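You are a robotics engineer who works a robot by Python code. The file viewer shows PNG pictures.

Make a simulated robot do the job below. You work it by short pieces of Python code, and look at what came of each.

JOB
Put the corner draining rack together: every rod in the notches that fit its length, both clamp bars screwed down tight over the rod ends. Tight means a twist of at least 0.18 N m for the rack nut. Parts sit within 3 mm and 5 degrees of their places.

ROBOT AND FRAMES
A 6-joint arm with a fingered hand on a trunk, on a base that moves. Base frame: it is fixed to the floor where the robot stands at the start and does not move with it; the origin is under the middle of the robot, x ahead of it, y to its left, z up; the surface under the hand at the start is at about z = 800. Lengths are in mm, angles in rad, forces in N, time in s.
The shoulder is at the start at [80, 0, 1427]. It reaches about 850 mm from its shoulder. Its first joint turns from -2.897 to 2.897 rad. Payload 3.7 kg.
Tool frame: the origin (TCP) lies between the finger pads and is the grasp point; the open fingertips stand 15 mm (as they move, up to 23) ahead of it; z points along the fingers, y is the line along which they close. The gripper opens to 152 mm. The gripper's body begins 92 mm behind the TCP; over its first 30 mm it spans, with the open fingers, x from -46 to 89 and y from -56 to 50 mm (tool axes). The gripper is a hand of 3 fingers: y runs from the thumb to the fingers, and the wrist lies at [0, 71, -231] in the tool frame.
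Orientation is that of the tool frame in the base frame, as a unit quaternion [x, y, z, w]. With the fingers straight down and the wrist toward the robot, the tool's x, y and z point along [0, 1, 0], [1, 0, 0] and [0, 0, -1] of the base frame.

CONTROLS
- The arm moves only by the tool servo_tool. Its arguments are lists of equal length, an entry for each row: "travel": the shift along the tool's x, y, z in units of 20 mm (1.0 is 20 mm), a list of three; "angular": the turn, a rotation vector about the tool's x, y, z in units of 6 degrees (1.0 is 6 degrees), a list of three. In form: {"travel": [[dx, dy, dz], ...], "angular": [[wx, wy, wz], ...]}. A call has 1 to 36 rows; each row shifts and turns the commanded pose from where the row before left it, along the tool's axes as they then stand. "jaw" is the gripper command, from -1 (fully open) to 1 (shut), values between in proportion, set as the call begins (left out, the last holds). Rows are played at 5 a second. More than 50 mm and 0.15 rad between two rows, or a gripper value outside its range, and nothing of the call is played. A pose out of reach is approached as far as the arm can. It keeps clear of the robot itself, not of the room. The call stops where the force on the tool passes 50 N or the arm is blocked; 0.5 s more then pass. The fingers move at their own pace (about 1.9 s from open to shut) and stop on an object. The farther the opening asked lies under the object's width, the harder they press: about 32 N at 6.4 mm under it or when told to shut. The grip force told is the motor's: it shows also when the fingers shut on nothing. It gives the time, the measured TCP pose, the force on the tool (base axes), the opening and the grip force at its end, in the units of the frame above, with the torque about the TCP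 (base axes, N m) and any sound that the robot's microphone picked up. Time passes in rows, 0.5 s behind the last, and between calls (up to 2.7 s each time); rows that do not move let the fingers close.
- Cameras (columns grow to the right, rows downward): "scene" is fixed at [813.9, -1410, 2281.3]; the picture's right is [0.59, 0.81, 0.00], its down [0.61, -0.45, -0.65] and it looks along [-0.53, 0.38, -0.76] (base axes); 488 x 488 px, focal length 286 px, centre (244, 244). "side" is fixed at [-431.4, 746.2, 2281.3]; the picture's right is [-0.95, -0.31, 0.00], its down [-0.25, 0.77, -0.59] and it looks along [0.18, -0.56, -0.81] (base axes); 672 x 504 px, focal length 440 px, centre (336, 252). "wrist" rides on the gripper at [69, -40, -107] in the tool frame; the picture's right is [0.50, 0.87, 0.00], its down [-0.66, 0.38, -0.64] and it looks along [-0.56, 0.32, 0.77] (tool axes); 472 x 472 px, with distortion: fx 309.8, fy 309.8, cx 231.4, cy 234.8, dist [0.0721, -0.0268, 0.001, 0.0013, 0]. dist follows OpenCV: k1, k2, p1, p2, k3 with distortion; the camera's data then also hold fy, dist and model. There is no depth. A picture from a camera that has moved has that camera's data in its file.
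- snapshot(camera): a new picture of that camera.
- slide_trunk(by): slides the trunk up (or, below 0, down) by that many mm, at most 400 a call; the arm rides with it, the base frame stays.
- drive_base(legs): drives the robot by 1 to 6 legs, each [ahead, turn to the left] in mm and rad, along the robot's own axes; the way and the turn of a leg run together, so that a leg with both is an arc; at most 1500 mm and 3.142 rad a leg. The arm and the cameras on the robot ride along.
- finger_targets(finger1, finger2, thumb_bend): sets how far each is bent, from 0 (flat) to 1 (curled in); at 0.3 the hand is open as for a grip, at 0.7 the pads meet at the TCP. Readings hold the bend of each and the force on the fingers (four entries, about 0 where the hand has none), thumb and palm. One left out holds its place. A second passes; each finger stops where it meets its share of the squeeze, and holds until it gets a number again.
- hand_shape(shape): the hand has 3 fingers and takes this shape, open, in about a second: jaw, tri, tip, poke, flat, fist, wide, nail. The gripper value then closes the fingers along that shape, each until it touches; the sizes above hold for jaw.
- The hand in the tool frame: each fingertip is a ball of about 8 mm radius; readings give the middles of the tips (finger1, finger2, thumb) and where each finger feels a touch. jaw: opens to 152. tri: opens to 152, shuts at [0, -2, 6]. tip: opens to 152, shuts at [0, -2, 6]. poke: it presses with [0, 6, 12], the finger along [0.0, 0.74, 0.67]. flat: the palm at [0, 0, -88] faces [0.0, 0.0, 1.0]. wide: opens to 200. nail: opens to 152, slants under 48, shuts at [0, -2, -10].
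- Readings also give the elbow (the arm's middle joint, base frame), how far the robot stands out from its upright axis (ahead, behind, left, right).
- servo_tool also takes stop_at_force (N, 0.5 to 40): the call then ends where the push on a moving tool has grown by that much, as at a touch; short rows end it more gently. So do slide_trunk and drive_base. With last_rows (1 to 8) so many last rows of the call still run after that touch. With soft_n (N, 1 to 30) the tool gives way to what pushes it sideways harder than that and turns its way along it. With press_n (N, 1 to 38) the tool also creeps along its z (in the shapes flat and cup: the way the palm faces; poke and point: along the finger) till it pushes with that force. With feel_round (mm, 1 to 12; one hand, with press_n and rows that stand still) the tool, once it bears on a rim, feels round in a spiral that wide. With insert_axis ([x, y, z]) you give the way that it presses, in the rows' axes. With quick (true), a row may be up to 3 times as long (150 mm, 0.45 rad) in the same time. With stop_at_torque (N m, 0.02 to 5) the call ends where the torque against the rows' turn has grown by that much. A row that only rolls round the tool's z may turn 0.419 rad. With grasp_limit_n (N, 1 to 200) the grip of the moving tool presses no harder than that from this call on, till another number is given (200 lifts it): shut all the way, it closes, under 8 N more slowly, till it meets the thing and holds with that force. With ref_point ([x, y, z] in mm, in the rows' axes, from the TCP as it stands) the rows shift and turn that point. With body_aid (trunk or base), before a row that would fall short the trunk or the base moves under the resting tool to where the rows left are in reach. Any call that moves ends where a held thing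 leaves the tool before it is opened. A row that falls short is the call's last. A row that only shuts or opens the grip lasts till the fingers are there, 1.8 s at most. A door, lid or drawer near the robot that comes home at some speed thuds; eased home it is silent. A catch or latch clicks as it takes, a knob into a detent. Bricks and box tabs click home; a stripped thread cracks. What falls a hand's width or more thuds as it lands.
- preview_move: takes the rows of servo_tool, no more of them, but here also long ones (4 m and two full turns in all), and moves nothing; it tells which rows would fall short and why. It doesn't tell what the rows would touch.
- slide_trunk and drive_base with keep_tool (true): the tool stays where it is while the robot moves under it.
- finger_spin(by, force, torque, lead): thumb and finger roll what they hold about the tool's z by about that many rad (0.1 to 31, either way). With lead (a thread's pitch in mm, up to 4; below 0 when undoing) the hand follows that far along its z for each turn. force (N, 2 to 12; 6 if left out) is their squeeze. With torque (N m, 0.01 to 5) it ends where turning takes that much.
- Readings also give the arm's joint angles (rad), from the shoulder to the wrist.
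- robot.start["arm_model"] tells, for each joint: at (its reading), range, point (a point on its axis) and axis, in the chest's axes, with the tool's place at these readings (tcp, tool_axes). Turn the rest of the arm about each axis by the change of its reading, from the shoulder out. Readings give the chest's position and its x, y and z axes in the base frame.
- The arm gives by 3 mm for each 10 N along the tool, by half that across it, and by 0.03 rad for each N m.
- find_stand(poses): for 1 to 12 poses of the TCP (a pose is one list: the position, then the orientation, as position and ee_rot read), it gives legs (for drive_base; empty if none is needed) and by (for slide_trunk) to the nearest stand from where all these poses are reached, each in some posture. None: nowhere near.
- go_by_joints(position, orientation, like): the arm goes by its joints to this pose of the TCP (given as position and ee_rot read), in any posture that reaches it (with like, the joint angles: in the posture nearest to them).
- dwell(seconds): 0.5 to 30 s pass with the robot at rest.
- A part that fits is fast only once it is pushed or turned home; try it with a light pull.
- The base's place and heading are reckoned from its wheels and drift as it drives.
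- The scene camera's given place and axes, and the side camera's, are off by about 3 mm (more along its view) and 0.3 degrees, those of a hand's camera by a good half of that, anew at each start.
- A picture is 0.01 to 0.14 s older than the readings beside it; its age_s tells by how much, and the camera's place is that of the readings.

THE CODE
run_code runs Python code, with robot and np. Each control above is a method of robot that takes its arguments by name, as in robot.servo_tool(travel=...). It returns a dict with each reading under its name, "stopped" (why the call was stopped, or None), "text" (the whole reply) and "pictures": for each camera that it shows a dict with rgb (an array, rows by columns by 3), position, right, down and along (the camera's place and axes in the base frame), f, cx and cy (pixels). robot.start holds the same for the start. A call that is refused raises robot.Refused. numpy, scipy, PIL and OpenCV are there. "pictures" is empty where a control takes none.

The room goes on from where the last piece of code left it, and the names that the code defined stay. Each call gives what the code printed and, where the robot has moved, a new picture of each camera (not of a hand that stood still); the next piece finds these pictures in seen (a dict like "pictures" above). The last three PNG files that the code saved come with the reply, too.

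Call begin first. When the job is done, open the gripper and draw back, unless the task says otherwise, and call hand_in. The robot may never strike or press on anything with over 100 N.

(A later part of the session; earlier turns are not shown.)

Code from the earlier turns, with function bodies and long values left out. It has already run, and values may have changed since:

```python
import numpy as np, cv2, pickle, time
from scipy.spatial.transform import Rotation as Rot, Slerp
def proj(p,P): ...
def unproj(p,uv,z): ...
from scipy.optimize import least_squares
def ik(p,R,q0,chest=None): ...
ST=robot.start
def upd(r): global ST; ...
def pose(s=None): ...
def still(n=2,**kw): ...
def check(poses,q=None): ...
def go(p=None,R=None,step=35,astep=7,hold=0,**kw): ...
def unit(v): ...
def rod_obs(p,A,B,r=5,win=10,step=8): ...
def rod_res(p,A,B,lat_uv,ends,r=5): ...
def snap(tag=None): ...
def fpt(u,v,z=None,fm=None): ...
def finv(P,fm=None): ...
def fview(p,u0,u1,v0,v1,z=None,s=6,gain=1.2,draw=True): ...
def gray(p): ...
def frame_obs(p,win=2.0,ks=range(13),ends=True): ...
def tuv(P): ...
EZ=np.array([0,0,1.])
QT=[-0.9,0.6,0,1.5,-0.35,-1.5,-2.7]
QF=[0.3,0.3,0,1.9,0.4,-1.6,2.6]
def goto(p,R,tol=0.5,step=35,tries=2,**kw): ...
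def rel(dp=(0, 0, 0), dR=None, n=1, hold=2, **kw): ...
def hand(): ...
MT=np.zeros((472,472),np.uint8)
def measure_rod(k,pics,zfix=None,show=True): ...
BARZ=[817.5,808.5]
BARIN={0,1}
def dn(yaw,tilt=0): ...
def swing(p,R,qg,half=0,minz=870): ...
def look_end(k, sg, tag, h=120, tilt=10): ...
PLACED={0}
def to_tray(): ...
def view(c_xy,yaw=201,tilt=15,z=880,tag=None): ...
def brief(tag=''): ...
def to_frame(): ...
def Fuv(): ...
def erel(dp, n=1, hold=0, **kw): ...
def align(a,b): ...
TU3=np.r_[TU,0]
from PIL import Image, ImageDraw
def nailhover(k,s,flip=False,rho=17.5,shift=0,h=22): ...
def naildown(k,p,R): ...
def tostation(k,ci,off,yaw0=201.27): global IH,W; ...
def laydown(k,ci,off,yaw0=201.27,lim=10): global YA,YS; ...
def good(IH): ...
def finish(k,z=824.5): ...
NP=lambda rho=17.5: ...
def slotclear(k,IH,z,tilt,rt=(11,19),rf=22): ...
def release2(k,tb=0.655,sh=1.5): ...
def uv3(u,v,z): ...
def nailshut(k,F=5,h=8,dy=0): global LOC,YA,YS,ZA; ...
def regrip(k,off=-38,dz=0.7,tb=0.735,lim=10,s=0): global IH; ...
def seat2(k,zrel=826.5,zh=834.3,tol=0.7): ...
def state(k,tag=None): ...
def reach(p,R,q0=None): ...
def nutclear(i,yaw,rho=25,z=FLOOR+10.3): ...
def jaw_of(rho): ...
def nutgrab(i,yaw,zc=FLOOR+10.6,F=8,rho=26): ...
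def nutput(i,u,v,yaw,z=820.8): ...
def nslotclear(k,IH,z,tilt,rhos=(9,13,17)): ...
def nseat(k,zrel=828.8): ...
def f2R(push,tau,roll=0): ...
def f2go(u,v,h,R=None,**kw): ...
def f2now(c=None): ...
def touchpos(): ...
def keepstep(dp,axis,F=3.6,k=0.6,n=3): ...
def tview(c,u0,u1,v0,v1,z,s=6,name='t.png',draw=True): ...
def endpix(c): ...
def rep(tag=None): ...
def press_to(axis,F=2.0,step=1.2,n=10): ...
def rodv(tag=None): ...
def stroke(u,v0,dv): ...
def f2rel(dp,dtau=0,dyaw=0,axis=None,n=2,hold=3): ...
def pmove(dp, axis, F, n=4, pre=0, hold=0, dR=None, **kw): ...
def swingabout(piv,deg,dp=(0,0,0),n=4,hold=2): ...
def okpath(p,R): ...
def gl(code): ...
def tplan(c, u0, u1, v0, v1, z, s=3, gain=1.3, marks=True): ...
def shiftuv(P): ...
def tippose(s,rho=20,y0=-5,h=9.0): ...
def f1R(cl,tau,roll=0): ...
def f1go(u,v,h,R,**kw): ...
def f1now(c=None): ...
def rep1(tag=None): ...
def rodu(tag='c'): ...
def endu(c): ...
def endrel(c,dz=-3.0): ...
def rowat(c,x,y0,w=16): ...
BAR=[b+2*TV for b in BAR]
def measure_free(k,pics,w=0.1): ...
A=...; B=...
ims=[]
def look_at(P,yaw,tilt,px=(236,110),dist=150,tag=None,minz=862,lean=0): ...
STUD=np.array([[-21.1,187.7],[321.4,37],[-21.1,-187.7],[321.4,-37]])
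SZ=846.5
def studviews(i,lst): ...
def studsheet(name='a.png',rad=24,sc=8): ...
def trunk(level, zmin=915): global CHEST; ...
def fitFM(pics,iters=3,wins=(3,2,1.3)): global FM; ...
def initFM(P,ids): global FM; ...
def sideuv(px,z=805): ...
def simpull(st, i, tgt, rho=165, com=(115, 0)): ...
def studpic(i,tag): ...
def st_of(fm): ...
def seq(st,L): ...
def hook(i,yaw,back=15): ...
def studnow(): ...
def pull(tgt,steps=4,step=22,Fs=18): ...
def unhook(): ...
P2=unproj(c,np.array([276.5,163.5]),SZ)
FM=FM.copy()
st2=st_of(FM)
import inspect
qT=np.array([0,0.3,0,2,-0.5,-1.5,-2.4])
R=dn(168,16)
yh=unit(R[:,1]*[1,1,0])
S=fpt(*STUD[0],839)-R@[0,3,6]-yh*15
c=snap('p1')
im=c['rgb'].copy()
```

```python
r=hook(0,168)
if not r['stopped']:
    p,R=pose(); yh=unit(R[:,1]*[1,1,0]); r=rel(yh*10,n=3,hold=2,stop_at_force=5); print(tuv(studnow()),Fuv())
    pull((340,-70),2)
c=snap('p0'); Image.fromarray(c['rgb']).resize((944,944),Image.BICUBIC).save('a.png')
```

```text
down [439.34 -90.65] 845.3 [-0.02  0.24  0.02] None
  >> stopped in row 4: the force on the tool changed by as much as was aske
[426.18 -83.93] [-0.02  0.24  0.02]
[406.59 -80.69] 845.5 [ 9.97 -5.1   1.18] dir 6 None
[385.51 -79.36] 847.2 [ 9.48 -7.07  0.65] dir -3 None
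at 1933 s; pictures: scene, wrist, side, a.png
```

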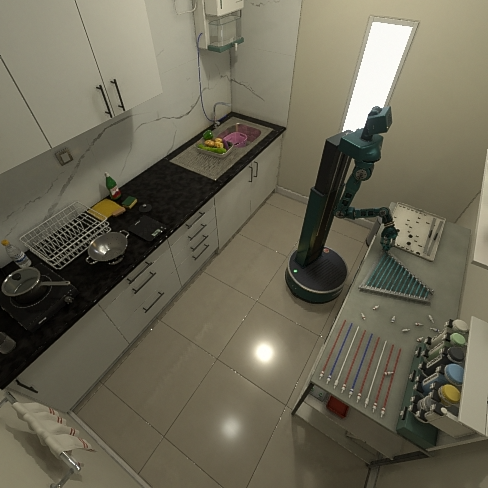

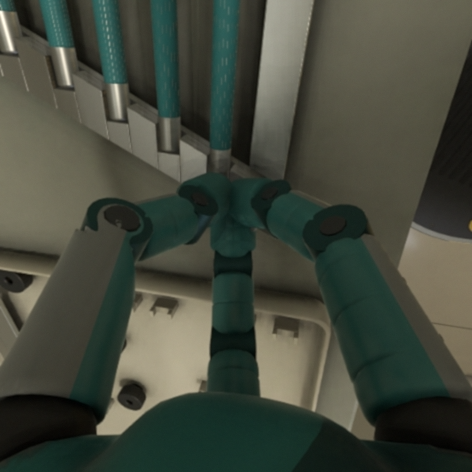

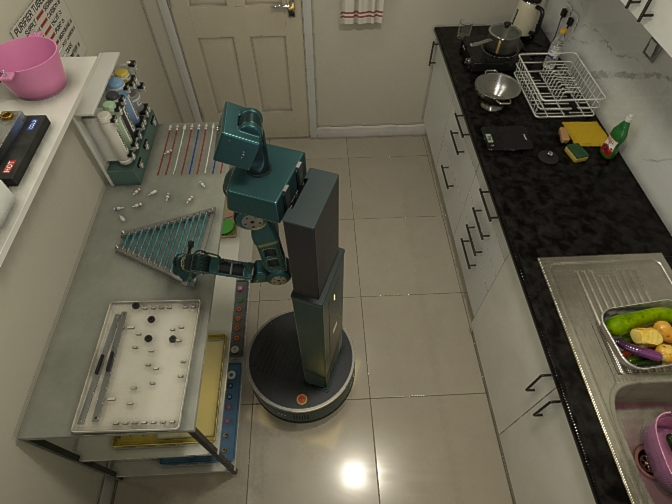

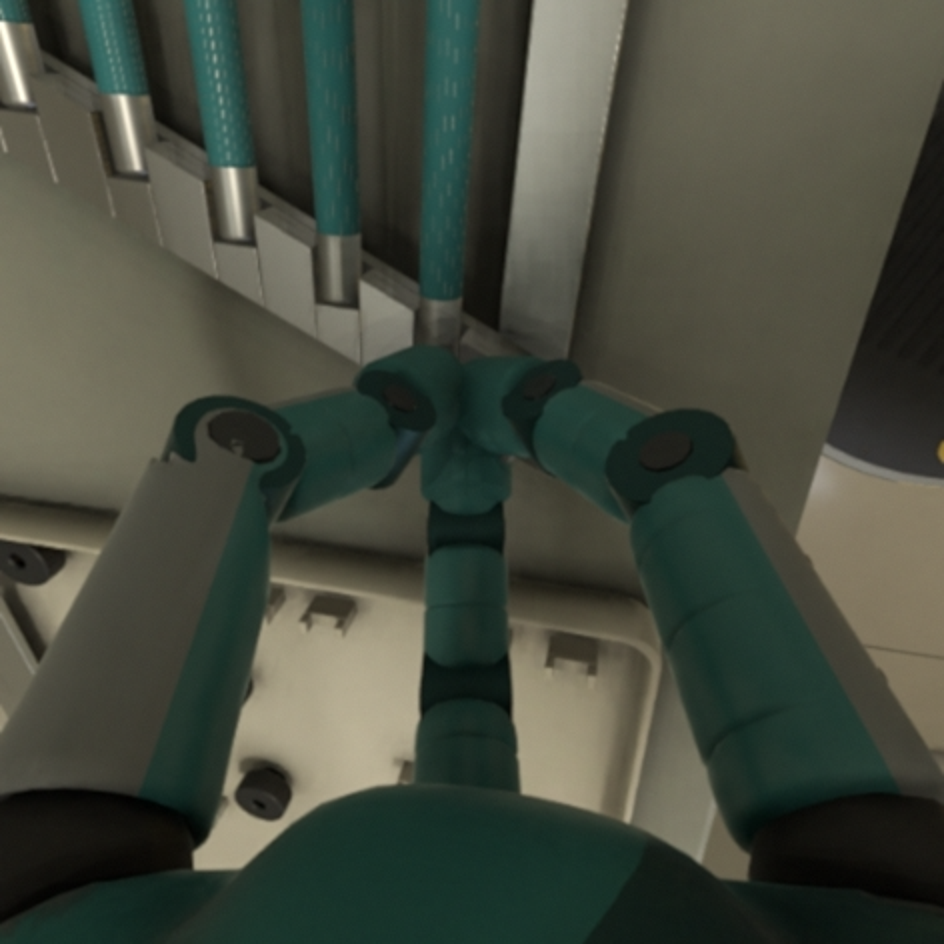

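```python
pull((343,-72),3)
f=np.array(ST['mean force'])*[1,1,0]; p,R=pose(); yh=unit(R[:,1]*[1,1,0])
erel(unit(f)*5-yh*4,n=2,hold=2); print(Fuv())
erel(EZ*25,n=2,hold=0); erel(EZ*50+TU3*40,n=2,hold=2); brief()
c=snap('p1'); c['mask']=MT; Image.fromarray(c['rgb']).resize((944,944),Image.BICUBIC).save('a.png')
st3=seq(st2+[0,-2.3,0],[(0,(345,-72))])
```

```text
[364.64 -74.26] 844.8 [10.52 -8.35  3.24] dir -5 None
[342.6  -70.81] 844.7 [10.88 -7.64  0.87] dir -2 None
[0.43 0.22 1.28]
 t1939 p [395.9  69.3 919.8] yaw 168.3 tilt 15.9 F [0.3, 0.3, -1.3] T [-0.02, 0.02, -0.02] gap 0.1 gf 25.0 q [-0.48 -0.09  0.    2.47 -0.55 -1.54 -2.7 ] 
  pull 0 (345, -72) -> origin [ 361. -260.] turn -1.5 studs [[345.0, -72.0], [335.0, -447.0]] u range 324.0 743.0 v range -465.0 -56.0
at 1939 s; pictures: scene, wrist, side, a.png
```

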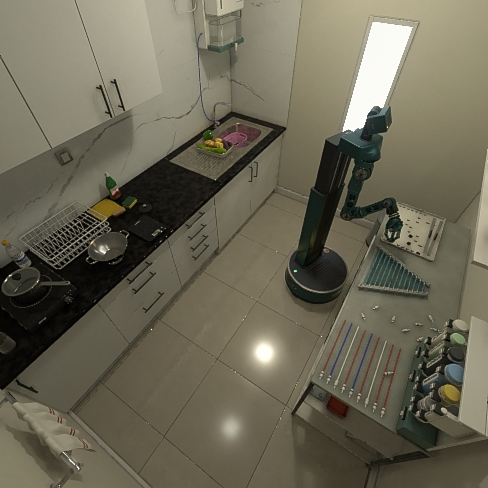

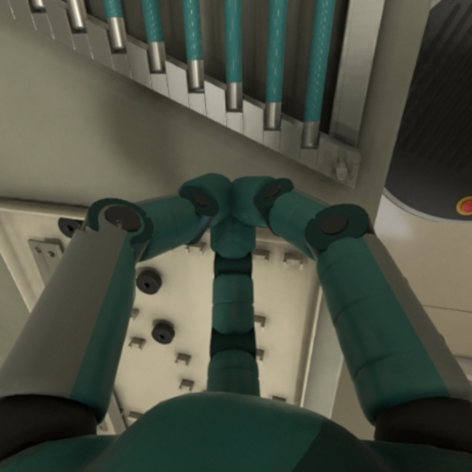

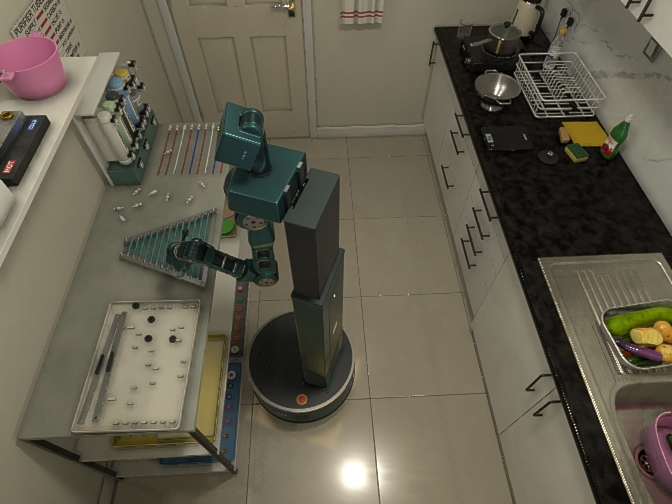

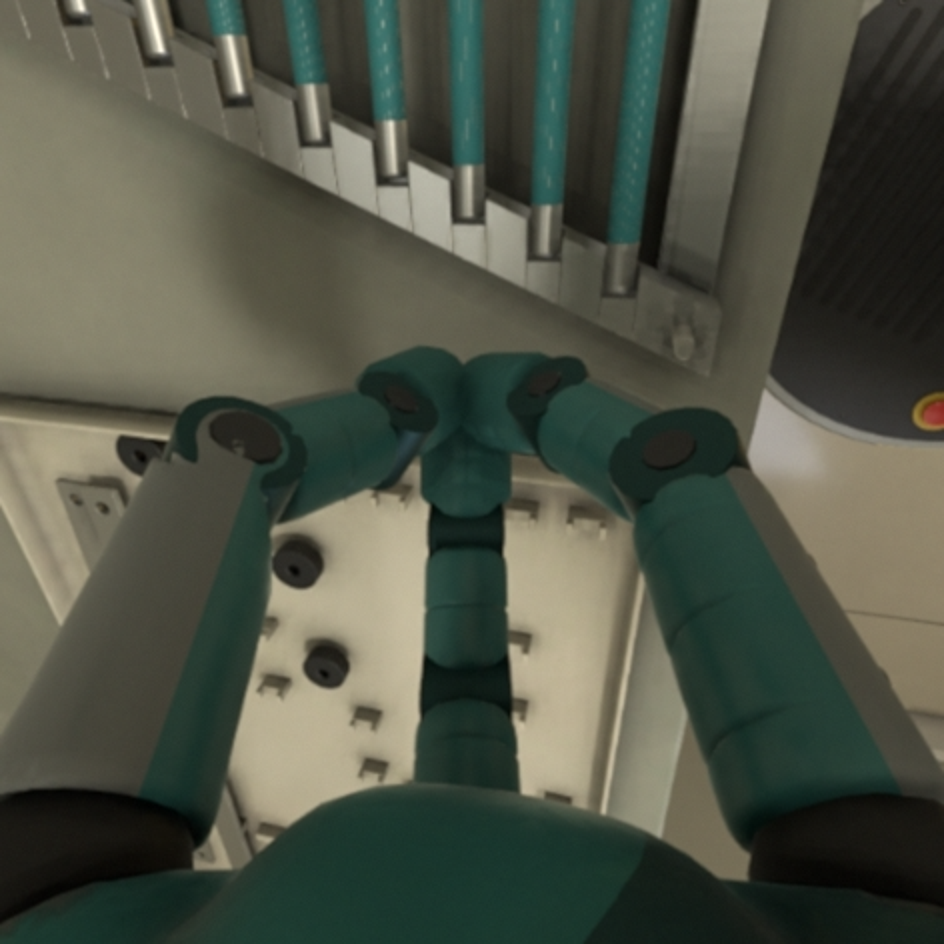

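```python
def fitFM2(pics,wins=(3,2,1.3),rods=True):
    global FM
    for win in wins:
        O=[]
        for c in pics:
            gray(c); O+=[(o[0],o[1],o[2],o[3],unproj(c,o[4],FM[3])) for o in frame_obs(c,win,ends=True)]
        def f(x):
            fm=FM.copy(); fm[:3]=x
            return np.array([(finv(P,fm)[0]-(k*FM[4]+du*FM[7]/2)) if t==0 else (sg*finv(P,fm)[1]-(FM[5]-k*FM[6])) for t,k,sg,du,P in O])/0.3
        r=least_squares(f,FM[:3],loss='soft_l1',f_scale=1); FM=FM.copy(); FM[:3]=r.x
    print('FM',FM[:3],'n',sum(o[0]==0 for o in O),sum(o[0]==1 for o in O),'rms %.2f mm'%(0.3*np.sqrt(np.mean(r.fun**2))),[tuv(fpt(*S)).round(1).tolist() for S in STUD])
P0=unproj(c,np.array([341.5,174.]),SZ); print(tuv(P0))
E0=unproj(c,np.array([309.5,147.5]),827.3); E6=unproj(c,np.array([79,32.5]),827.3)
th=np.degrees(np.arctan2(*(E6-E0)[[1,0]]))+np.degrees(np.arctan2(11.01,25.02)); print(th)
Rm=Rot.from_euler('z',th,degrees=True).as_matrix()[:2,:2]; FM=FM.copy(); FM[2]=th; FM[:2]=E0[:2]-Rm@[0,FM[5]]
fitFM2([c])
Image.fromarray(fview(c,-40,200,60,210,s=4)).save('a.png')
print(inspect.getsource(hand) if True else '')
```

```text
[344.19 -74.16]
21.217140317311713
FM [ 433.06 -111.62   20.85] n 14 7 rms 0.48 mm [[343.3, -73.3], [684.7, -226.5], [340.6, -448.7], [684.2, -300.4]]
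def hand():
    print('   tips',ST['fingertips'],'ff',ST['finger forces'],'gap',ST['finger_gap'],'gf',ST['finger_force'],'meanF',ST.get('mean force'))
at 1939 s; pictures: a.png
```

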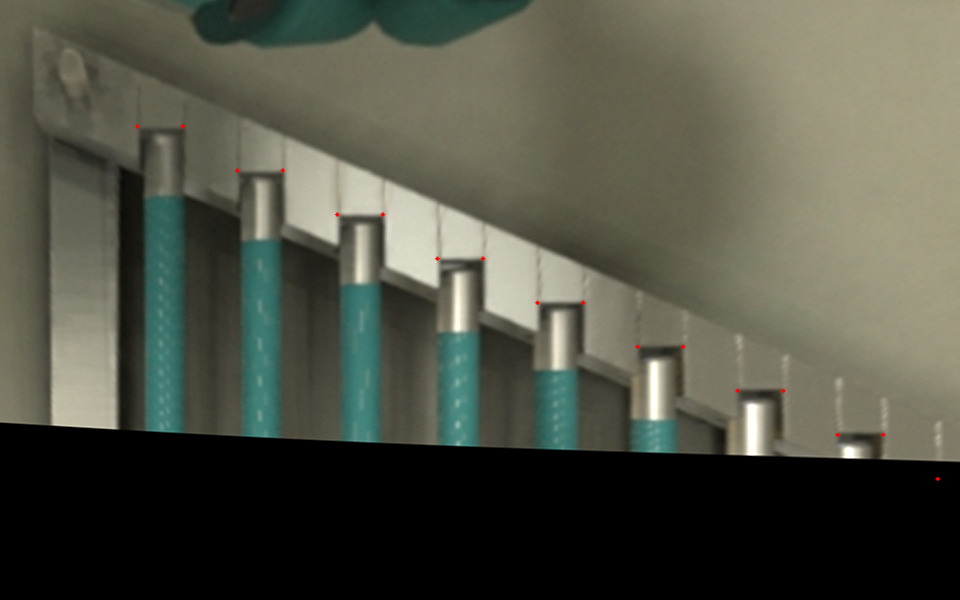

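```python
erel(EZ*20+TU3*20,n=1); upd(robot.servo_tool(travel=[[0,0,0]]*2,angular=[[0,0,0]]*2,jaw=-1)); still(6); hand()
V=[]
for k,sg,yaw in [(2,1,160),(6,1,155),(10,1,150),(10,-1,140),(6,-1,130),(2,-1,120)]:
    c=look_at(fpt(k*FM[4],sg*(FM[5]-k*FM[6])),yaw,8,px=(236,120),dist=150,tag='v%d_%d'%(k,sg),minz=872)
    if c is not None: V.append(c); brief()
fitFM2(V)
ims=[c['rgb'] for c in V]
while len(ims)<6: ims.append(ims[0]*0)
Image.fromarray(np.vstack([np.hstack(ims[:3]),np.hstack(ims[3:])])).save('a.png')
```

```text
tips [[74.0, 41.3, 6.2], [-73.3, 42.1, 6.8], [-0.6, -84.2, 6.0]] ff [0.0, 0.1, 0.0, 0.1, 0.1, 0.0] gap 151.5 gf 0.0 meanF [0.01, -0.11, 0.16]
Traceback (most recent call last):
  File "code274", line 4, in <module>
    c=look_at(fpt(k*FM[4],sg*(FM[5]-k*FM[6])),yaw,8,px=(236,120),dist=150,tag='v%d_%d'%(k,sg),minz=872)
  File "code245", line 9, in look_at
    R=dn(yaw,tilt)@Rot.from_euler('y',lean,degrees=True).as_matrix(); v=unit(R@RC.T@nray(list(px))[0])
                                                                                    ~~~~^^^^^^^^^^
  File "code18", line 3, in nray
    K,d=Kd(P0['wrist']); uv=np.asarray(uv,float).reshape(-1,1,2)
           ~~^^^^^^^^^
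IndexError: only integers, slices (`:`), ellipsis (`...`), numpy.newaxis (`None`) and integer or boolean arrays are valid indices
at 1944 s; pictures: scene, wrist, side
```

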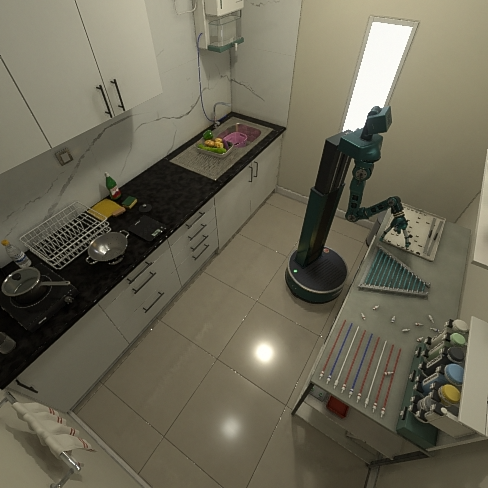

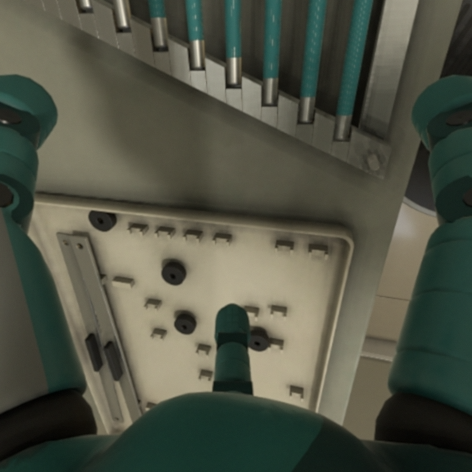

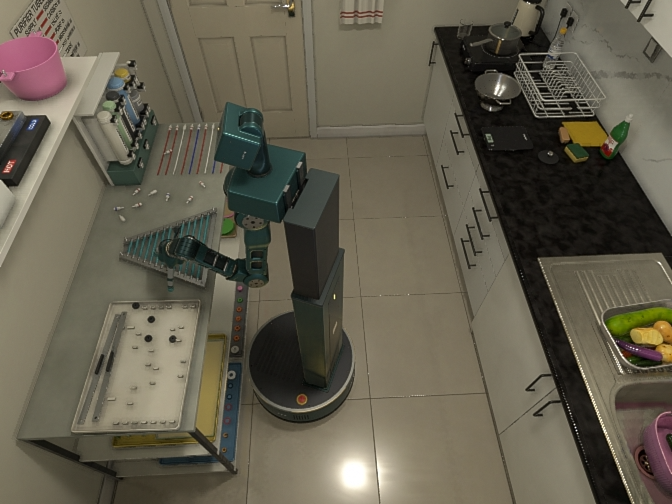

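```python
P0=robot.start['pictures']
import types, dis
def gnames(co):
    s={i.argval for i in dis.get_instructions(co) if i.opname in('LOAD_GLOBAL','STORE_GLOBAL')}
    for k in co.co_consts:
        if isinstance(k,types.CodeType): s|=gnames(k)
    return s
USED={}
for nm,fn in list(globals().items()):
    if isinstance(fn,types.FunctionType) and fn.__globals__ is globals():
        for g in gnames(fn.__code__):
            if g in globals() and not callable(globals()[g]) and not isinstance(globals()[g],types.ModuleType): USED.setdefault(g,[]).append(nm)
for g in ['P2','E0','E6','E4','S2','S','V','R','R2','d','f','th','Rm','st0','st1','RHO','COM','qT','CH0','c','p','s','r','im','yh','piv','dR','ch','out','q','e','u','v','y','i','k']:
    if g in USED: print(g,USED[g])
print(sorted(USED))
```

```text
RHO ['seq']
COM ['seq']
['AX', 'BAR', 'BARIN', 'BARZ', 'CHEST', 'COM', 'CRAD', 'DEBUG', 'EZ', 'F1', 'F2', 'FLOOR', 'FM', 'FP', 'GP', 'HE', 'IDX', 'IH', 'INTRAY', 'LOC', 'LOG', 'MASK', 'MG', 'MN', 'MT', 'NUT', 'NUTIN', 'OPEN', 'OUT', 'P0', 'PLACED', 'PT', 'Q0', 'QF', 'QT', 'RC', 'RC_', 'RD', 'RF', 'RHO', 'RNG', 'ROD', 'RP', 'RT', 'RT0', 'SH', 'SP', 'SR', 'ST', 'STUD', 'SUP', 'SZ', 'TC', 'TCP0', 'TU', 'TU3', 'TV', 'TV3', 'VB', 'W', 'WALL', 'XS12', 'YA', 'YR', 'YS', 'ZA', 'ref', 'rng', 'robot', 'sd']
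at 1944 s; pictures: none, as the robot has not moved
```

```python
V=[]
for k,sg,yaw in [(2,1,160),(6,1,155),(10,1,150),(10,-1,140),(6,-1,130),(2,-1,120)]:
    c=look_at(fpt(k*FM[4],sg*(FM[5]-k*FM[6])),yaw,8,px=(236,120),dist=150,tag='v%d_%d'%(k,sg),minz=872)
    if c is not None: V.append(c); brief()
fitFM2(V)
ims=[c['rgb'] for c in V]
while len(ims)<6: ims.append(ims[0]*0)
Image.fromarray(np.vstack([np.hstack(ims[:3]),np.hstack(ims[3:])])).save('a.png')
```

```text
t1945 p [414.6  72.  893.5] yaw 159.6 tilt 8.1 F [-0.4, 0.5, 0.2] T [-0.01, -0.01, -0.02] gap 151.5 gf 0.0 q [-0.42  0.04  0.    2.29 -0.55 -1.64 -2.6 ] 
 t1947 p [527.6  68.4 893.5] yaw 155.7 tilt 8.0 F [-0.1, 0.9, -0.7] T [0.03, 0.0, -0.02] gap 151.5 gf 0.1 q [-0.3   0.31  0.    1.89 -0.52 -1.52 -2.57] 
 t1948 p [637.7  61.8 894.3] yaw 149.9 tilt 7.8 F [-0.2, -0.4, -0.4] T [0.02, 0.02, -0.03] gap 151.5 gf 0.0 q [-0.24  0.63  0.    1.34 -0.56 -1.34 -2.43] 
 t1949 p [687.8 -65.3 894.7] yaw 140.0 tilt 8.0 F [0.4, -0.2, -0.6] T [-0.01, 0.0, 0.03] gap 151.5 gf 0.0 q [ 0.    0.79  0.    1.01 -0.55 -1.17 -2.39] 
 t1951 p [ 616.8 -140.5  892.6] yaw 130.1 tilt 7.9 F [0.1, -0.4, 0.2] T [0.05, -0.03, -0.03] gap 151.5 gf 0.0 q [ 0.13  0.6   0.    1.39 -0.53 -1.34 -2.46] 
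 t1952 p [ 541.3 -219.1  893. ] yaw 120.1 tilt 8.4 F [0.3, 0.5, 0.7] T [0.02, -0.01, 0.0] gap 151.5 gf 0.1 q [ 0.3   0.47  0.    1.63 -0.54 -1.43 -2.51] 
FM [ 433.86 -111.82   21.08] n 63 42 rms 0.33 mm [[343.3, -73.8], [685.3, -225.7], [342.0, -449.2], [685.0, -299.7]]
at 1952 s; pictures: scene, wrist, side, a.png
```

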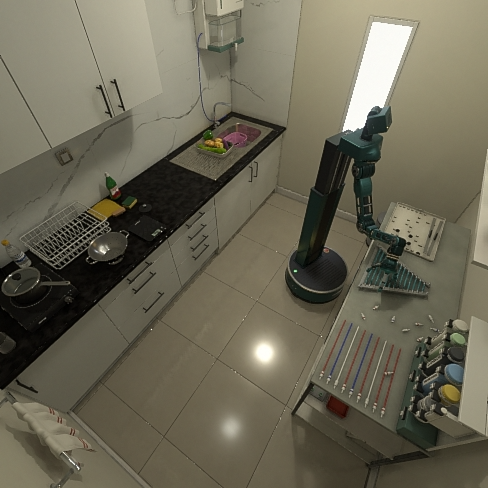

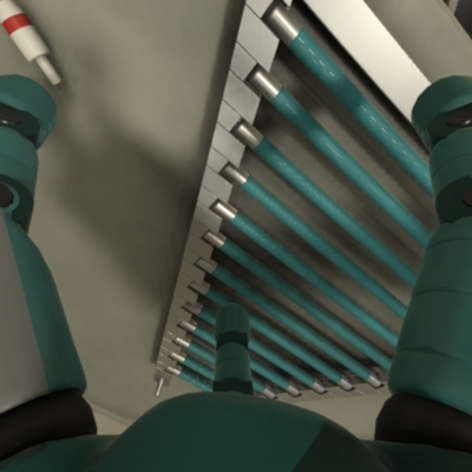

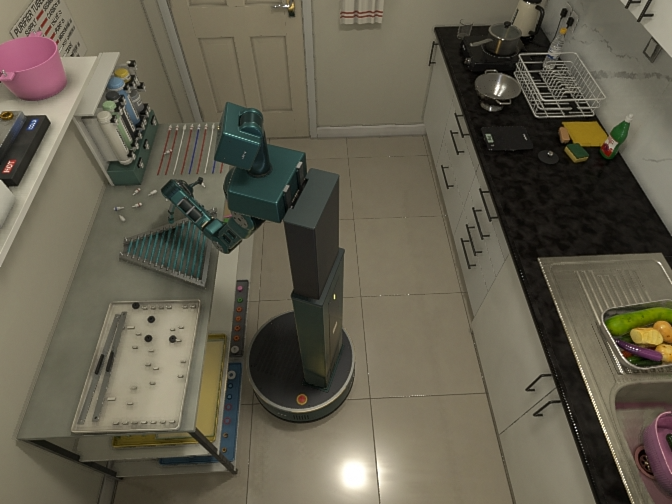

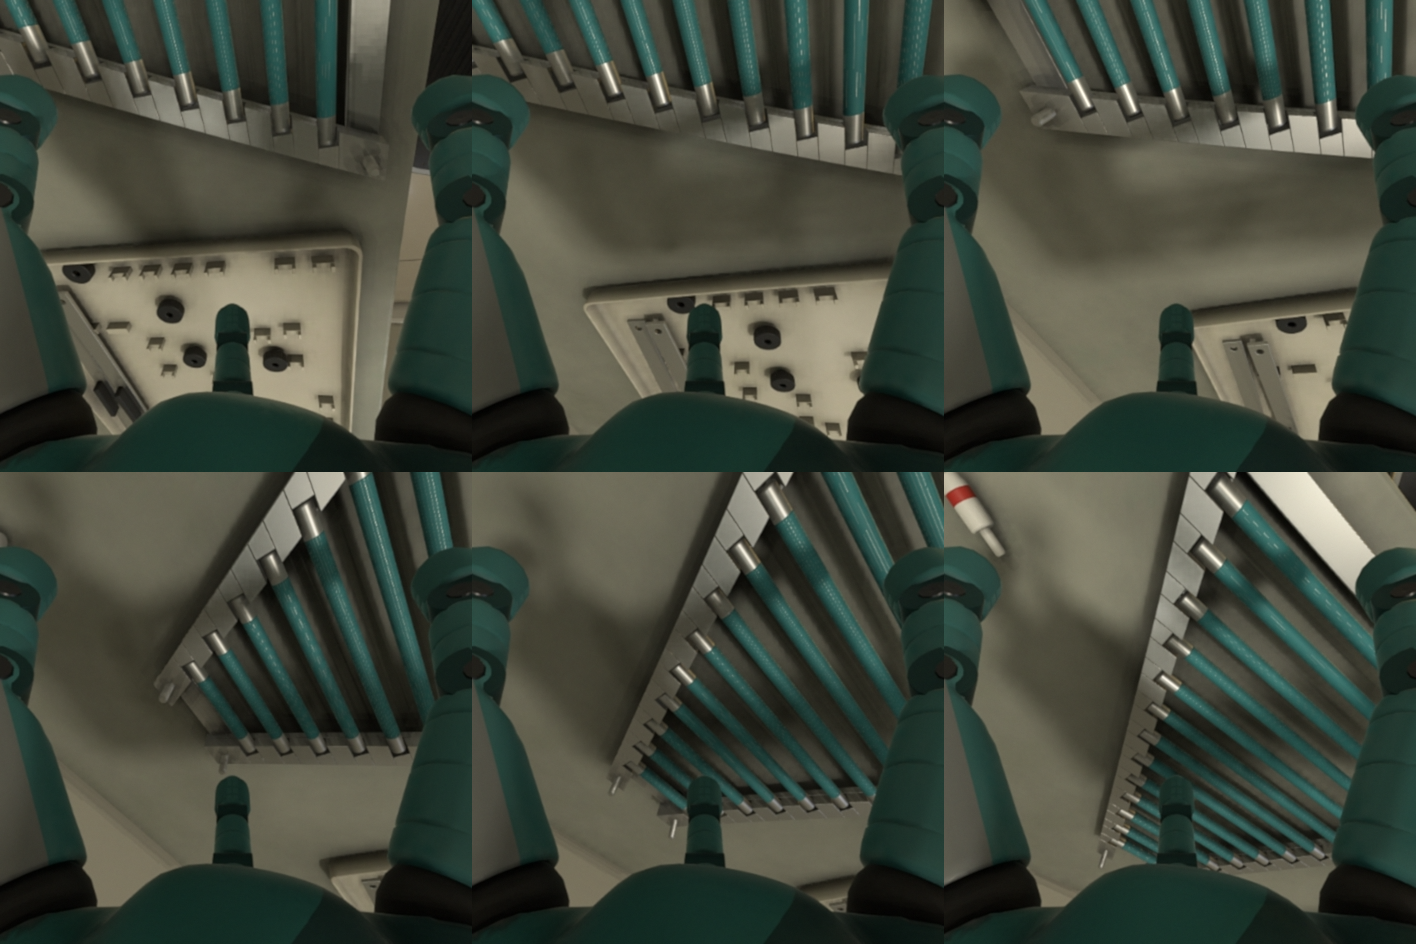

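```python
def rodfit(k,pics,r=4.7):
    hl=(322-22*k-0.9)/2; x0=np.array([k*FM[4],823.1,k*FM[4],823.1]); x=x0.copy()
    ends=lambda x:(fpt(x[0],hl,x[1]),fpt(x[2],-hl,x[3]))
    for win in (8,6):
        A,B=ends(x); ob=[(c,rod_obs(c,A,B,r=r,win=win,step=8)) for c in pics]; ob=[(c,o) for c,o in ob if len(o[0])>0]
        def f(x):
            A,B=ends(x); out=[(x-x0)*0.02]
            for c,o in ob:
                rr=rod_res(c,A,B,[l[3] for l in o[0]],{} if isinstance(o[1],dict) else [],r); out.append(rr)
            return np.concatenate(out)
        res=least_squares(f,x,loss='soft_l1',f_scale=0.5); x=res.x
    return x-[k*FM[4],0,k*FM[4],0],sum(len(o[0]) for c,o in ob),np.sqrt(np.mean(res.fun**2))
for k in range(13):
    try: x,n,rms=rodfit(k,V); print(k,x.round(1),n,round(rms,2))
    except Exception as e: print(k,'err',e)
```

```text
0 [  1.1 822.6   0.4 818.5] 17 0.05
1 [  1.1 822.8  -0.4 821.7] 10 0.04
2 [  1.2 825.    0.5 821.9] 9 0.08
3 [  0.9 825.   -0.1 822.2] 16 0.04
4 [  0.8 824.3   1.5 822.1] 26 0.09
5 [  0.9 823.5   1.  821.9] 23 0.07
6 [  0.8 823.8   0.  824. ] 26 0.07
7 [  0.2 823.9  -0.8 826.1] 42 0.15
8 [  0.1 823.8   0.  826.2] 30 0.17
9 [ -0.2 822.8  -1.5 829.4] 14 0.23
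10 [  0.6 821.4  -1.1 825. ] 10 0.05
11 [  1.  820.7  -1.3 825.9] 11 0.04
12 [ -1.9 826.   -1.2 824.2] 9 0.04
at 1952 s; pictures: none, as the robot has not moved
```

```python
def railview(c,sg,s0=-30,s1=400,w=28,z=827.6,s=3.4,gain=1.3,marks=True):
    A=fpt(*STUD[0 if sg>0 else 2],z); B=fpt(*STUD[1 if sg>0 else 3],z); e=unit(B-A); n=np.cross(EZ,e)
    ss=s0+(np.arange(int((s1-s0)*s))+.5)/s; ww=w-(np.arange(int(2*w*s))+.5)/s
    Sg,Wg=np.meshgrid(ss,ww); P=A+Sg[...,None]*e+Wg[...,None]*n
    uv=np.nan_to_num(proj(c,P),nan=-10).astype(np.float32)
    im=np.clip(cv2.remap(c['rgb'],uv[...,0],uv[...,1],cv2.INTER_CUBIC)*gain,0,255).astype(np.uint8)
    if marks:
        for k in range(13):
            for du in (-1,1):
                q=fpt(k*FM[4]+du*FM[7]/2,sg*(FM[5]-k*FM[6]),z)-A
                cv2.circle(im,(int(((q@e-s0)*s-.5)*16),int(((w-q@n)*s-.5)*16)),20,(255,0,0),-1,cv2.LINE_AA,4)
        for L in (0,np.linalg.norm(B-A)): cv2.circle(im,(int(((L-s0)*s-.5)*16),int((w*s-.5)*16)),int(3*s*16),(0,0,255),1,cv2.LINE_AA,4)
    return im
Image.fromarray(np.vstack([railview(c,1) for c in V[:3]]+[railview(c,-1) for c in V[3:]])).save('a.png')
```

```text
at 1952 s; pictures: a.png
```

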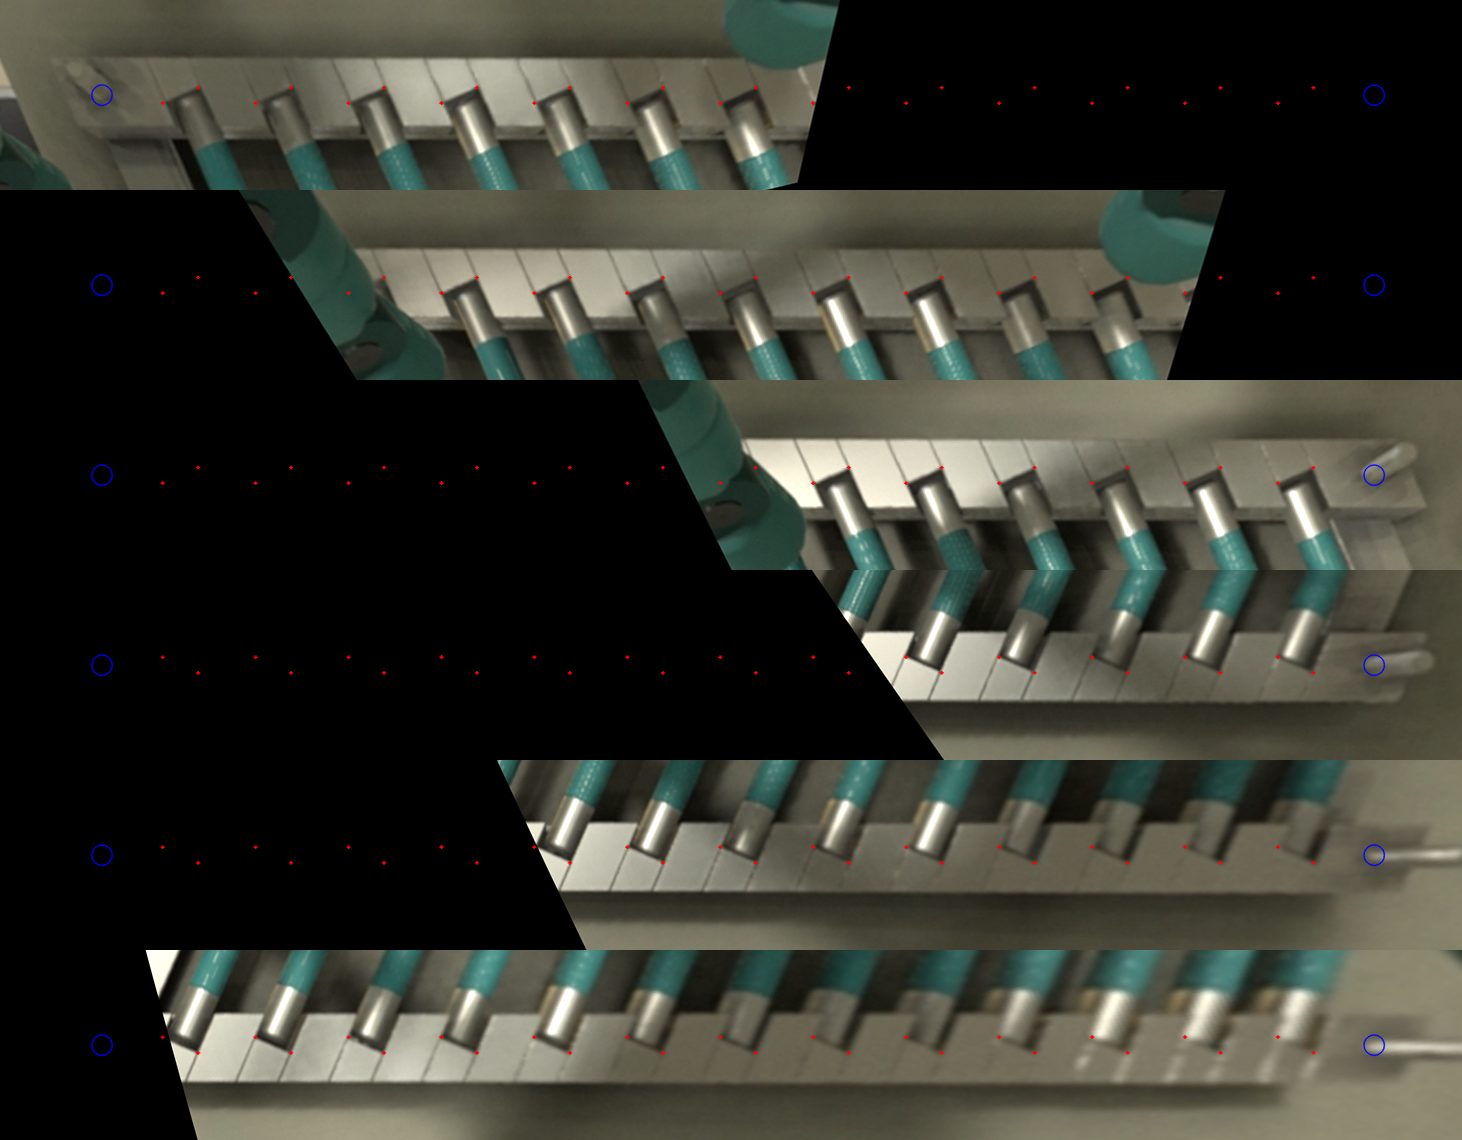

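```python
print(type(PLACED),PLACED)
PLACED=sorted(set(PLACED)|{1}) if isinstance(PLACED,list) else set(PLACED)|{1}
p,R=pose(); goto([p[0],p[1],960],R,tries=1)
goto(uv3(520,0,990),dn(165,8),tries=1); trunk(-70); brief()
print([tuv(b).round(1).tolist() for b in BAR], BARZ, BARIN)
VBAR=[]
for (u,v),yaw,tilt,px in [((636,46),185,8,(236,120)),((636,46),160,5,(236,150)),((642,233),200,5,(236,130)),((642,233),180,5,(236,190)),((648,420),205,5,(236,170)),((648,420),190,5,(236,220))]:
    c=look_at(uv3(u,v,817),yaw,tilt,px=px,dist=150,minz=865)
    if c is not None: VBAR.append(c); brief()
ims=[c['rgb'] for c in VBAR]
while len(ims)<6: ims.append(ims[0]*0)
Image.fromarray(np.vstack([np.hstack(ims[:3]),np.hstack(ims[3:])])).save('a.png')
```

```text
<class 'set'> {0, 2, 3, 4, 5, 6, 7, 8, 9, 10, 11, 12}
trunk [0.2, 0.5, 1228.7] [-589.0, 251.0] tool z 919.8
 t1957 p [487.1 188.5 919.8] yaw 164.7 tilt 8.0 F [0.0, -0.6, 0.0] T [0.02, -0.01, 0.03] gap 151.5 gf 0.0 q [-0.61  0.5   0.    2.02 -0.64 -1.84 -2.66] 
[[[623.3, 418.0], [622.7, 43.6]], [[672.8, 421.8], [649.5, 48.7]]] [817.5, 808.5] {0, 1}
 t1959 p [557.5 286.  886.1] yaw 185.0 tilt 7.7 F [-0.7, 0.7, 0.5] T [-0.02, 0.02, -0.01] gap 151.5 gf 0.2 q [-0.64  0.66  0.    1.54 -0.4  -1.46 -2.7 ] 
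 t1960 p [573.9 275.1 887.3] yaw 160.1 tilt 5.2 F [-0.9, -0.3, 0.7] T [0.02, 0.01, 0.0] gap 151.5 gf 0.2 q [-0.64  0.78  0.    1.31 -0.63 -1.58 -2.33] 
 t1962 p [500.1 455.7 885.9] yaw 199.9 tilt 4.9 F [-0.1, -0.9, 0.1] T [-0.02, -0.01, 0.0] gap 151.5 gf 0.1 q [-0.9   0.89  0.    1.08 -0.4  -1.29 -2.61] 
 t1963 p [524.3 429.4 882.8] yaw 179.9 tilt 5.0 F [0.3, -0.1, 0.1] T [-0.03, -0.01, -0.02] gap 151.5 gf 0.1 q [-0.88  0.94  0.    0.95 -0.59 -1.36 -2.3 ] 
skip None (38.8, array([-1.09,  1.26,  0.  ,  0.24, -0.61, -0.78, -2.21]))
skip None (37.9, array([-1.06,  1.26,  0.  ,  0.24, -0.71, -0.93, -1.98]))
at 1963 s; pictures: scene, wrist, side, a.png
```

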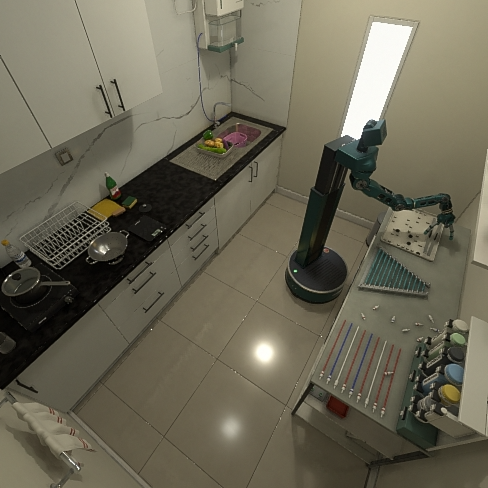

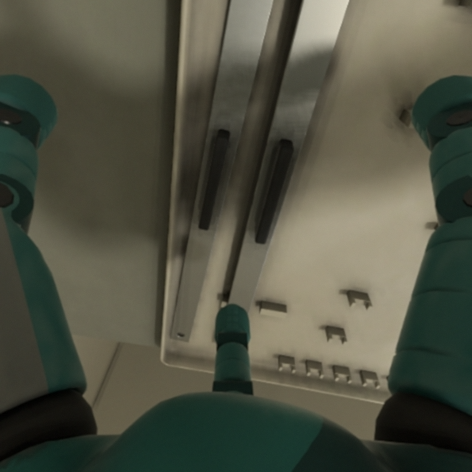

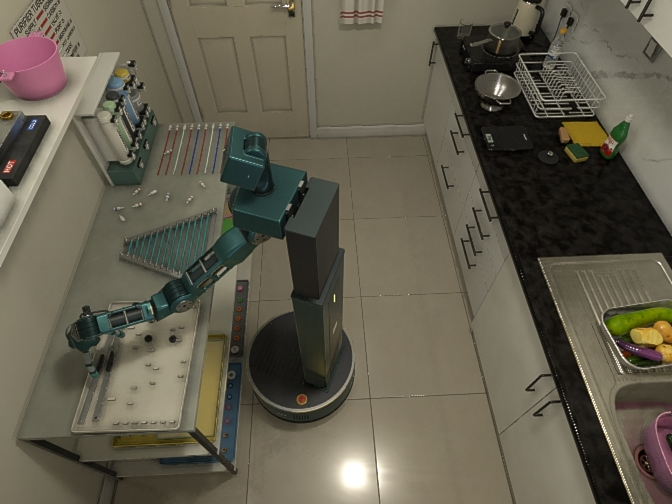

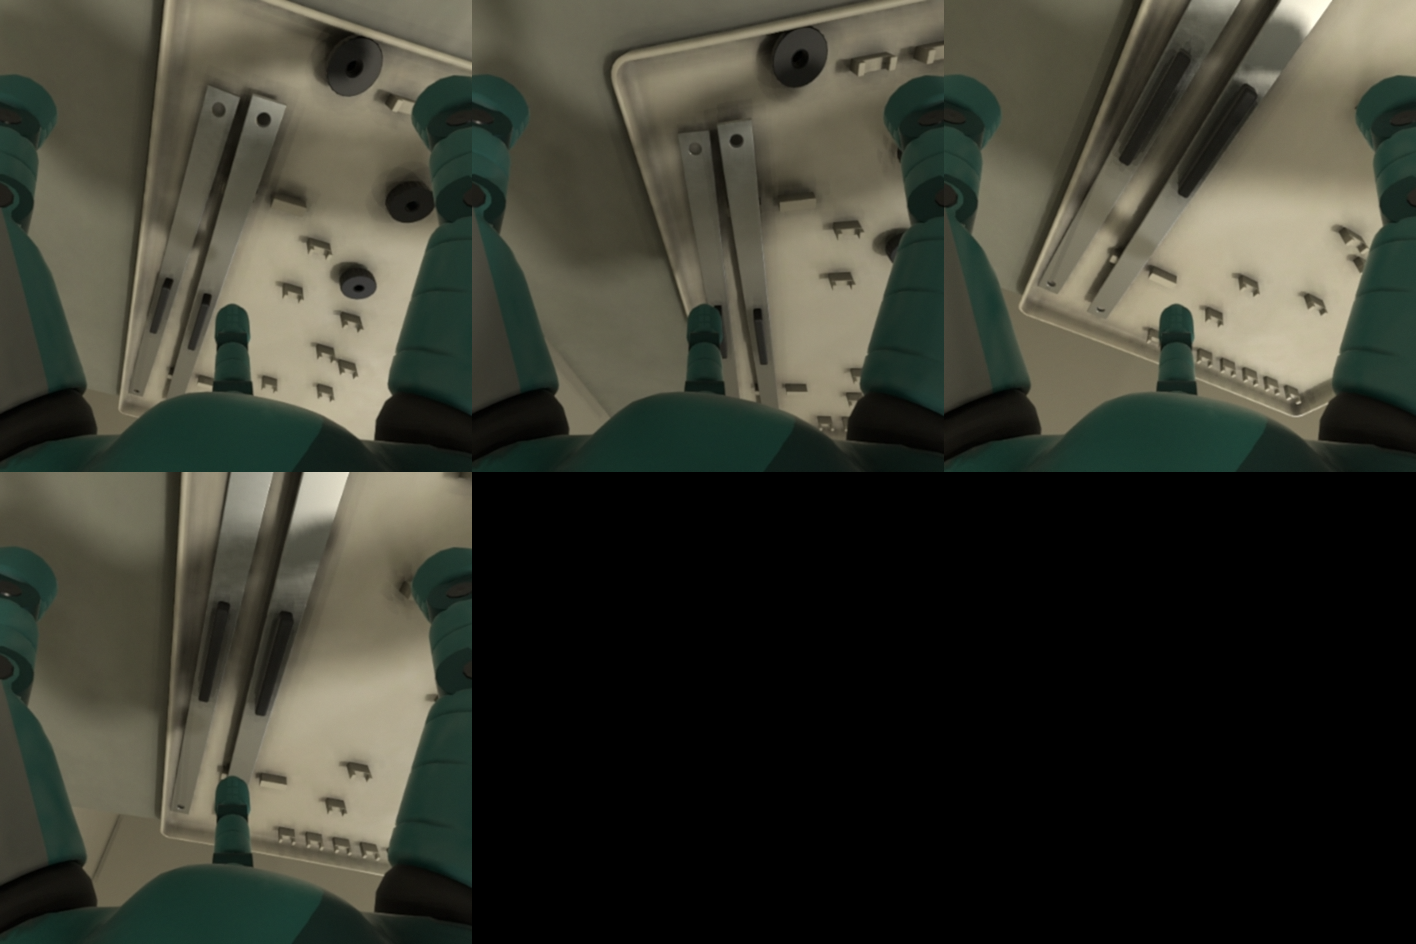

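```python
def barview(c,A,B,s0,s1,w=20,s=4,gain=1.4,dz=0,ticks=True,norm=False):
    # view along the line from A to B (A at s=0)
    e=unit(B-A); n=unit(np.cross(EZ,e)); up=np.cross(e,n)
    ss=s0+(np.arange(int((s1-s0)*s))+.5)/s; ww=w-(np.arange(int(2*w*s))+.5)/s
    Sg,Wg=np.meshgrid(ss,ww); P=A+Sg[...,None]*e+Wg[...,None]*n+up*dz
    uv=np.nan_to_num(proj(c,P),nan=-10).astype(np.float32)
    im=cv2.remap(c['rgb'],uv[...,0],uv[...,1],cv2.INTER_CUBIC).astype(float)
    if norm: lo,hi=np.percentile(im,[1,99.5]); im=(im-lo)/(hi-lo+1e-6)*255
    else: im=im*gain
    im=np.clip(im,0,255).astype(np.uint8); L=np.linalg.norm(B-A)
    if ticks:
        g=lambda a,b:(int(((a-s0)*s-.5)*16),int(((w-b)*s-.5)*16))
        for a in (0,L):
            for t in np.linspace(0,2*np.pi,9)[:-1]: cv2.circle(im,g(a+3.8*np.cos(t),3.8*np.sin(t)),16,(255,0,0),-1,cv2.LINE_AA,4)
        for a in np.arange(-10,L+12,20):
            for b in (-10.5,10.5): cv2.circle(im,g(a,b),16,(255,0,0),-1,cv2.LINE_AA,4)
        for a in (L/2-33,L/2+33):
            for b in (-4.5,4.5): cv2.circle(im,g(a,b),16,(0,255,0),-1,cv2.LINE_AA,4)
    return im
A,B=BAR[0][1].copy(),BAR[0][0].copy(); A[2]=B[2]=817.5
Image.fromarray(np.vstack([barview(c,A,B,-20,395,s=3.5) for c in VBAR]+[barview(c,A,B,-20,395,s=3.5,dz=13) for c in VBAR[2:]])).save('a.png')
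Image.fromarray(np.vstack([barview(c,A,B,-20,60,w=20,s=12) for c in VBAR[:2]])).save('b.png')
```

```text
Traceback (most recent call last):
  File "code280", line 20, in <module>
    A,B=BAR[0][1].copy(),BAR[0][0].copy(); A[2]=B[2]=817.5
                                           ~^^^
IndexError: index 2 is out of bounds for axis 0 with size 2
at 1963 s; pictures: none, as the robot has not moved
```

```python
A,B=np.r_[BAR[0][1],817.5],np.r_[BAR[0][0],817.5]
Image.fromarray(np.vstack([barview(c,A,B,-20,395,s=3.5) for c in VBAR]+[barview(c,A,B,-20,395,s=3.5,dz=13) for c in VBAR[2:]])).save('a.png')
Image.fromarray(np.vstack([barview(c,A,B,-20,60,w=20,s=12) for c in VBAR[:2]])).save('b.png')
```

```text
at 1963 s; pictures: a.png, b.png
```

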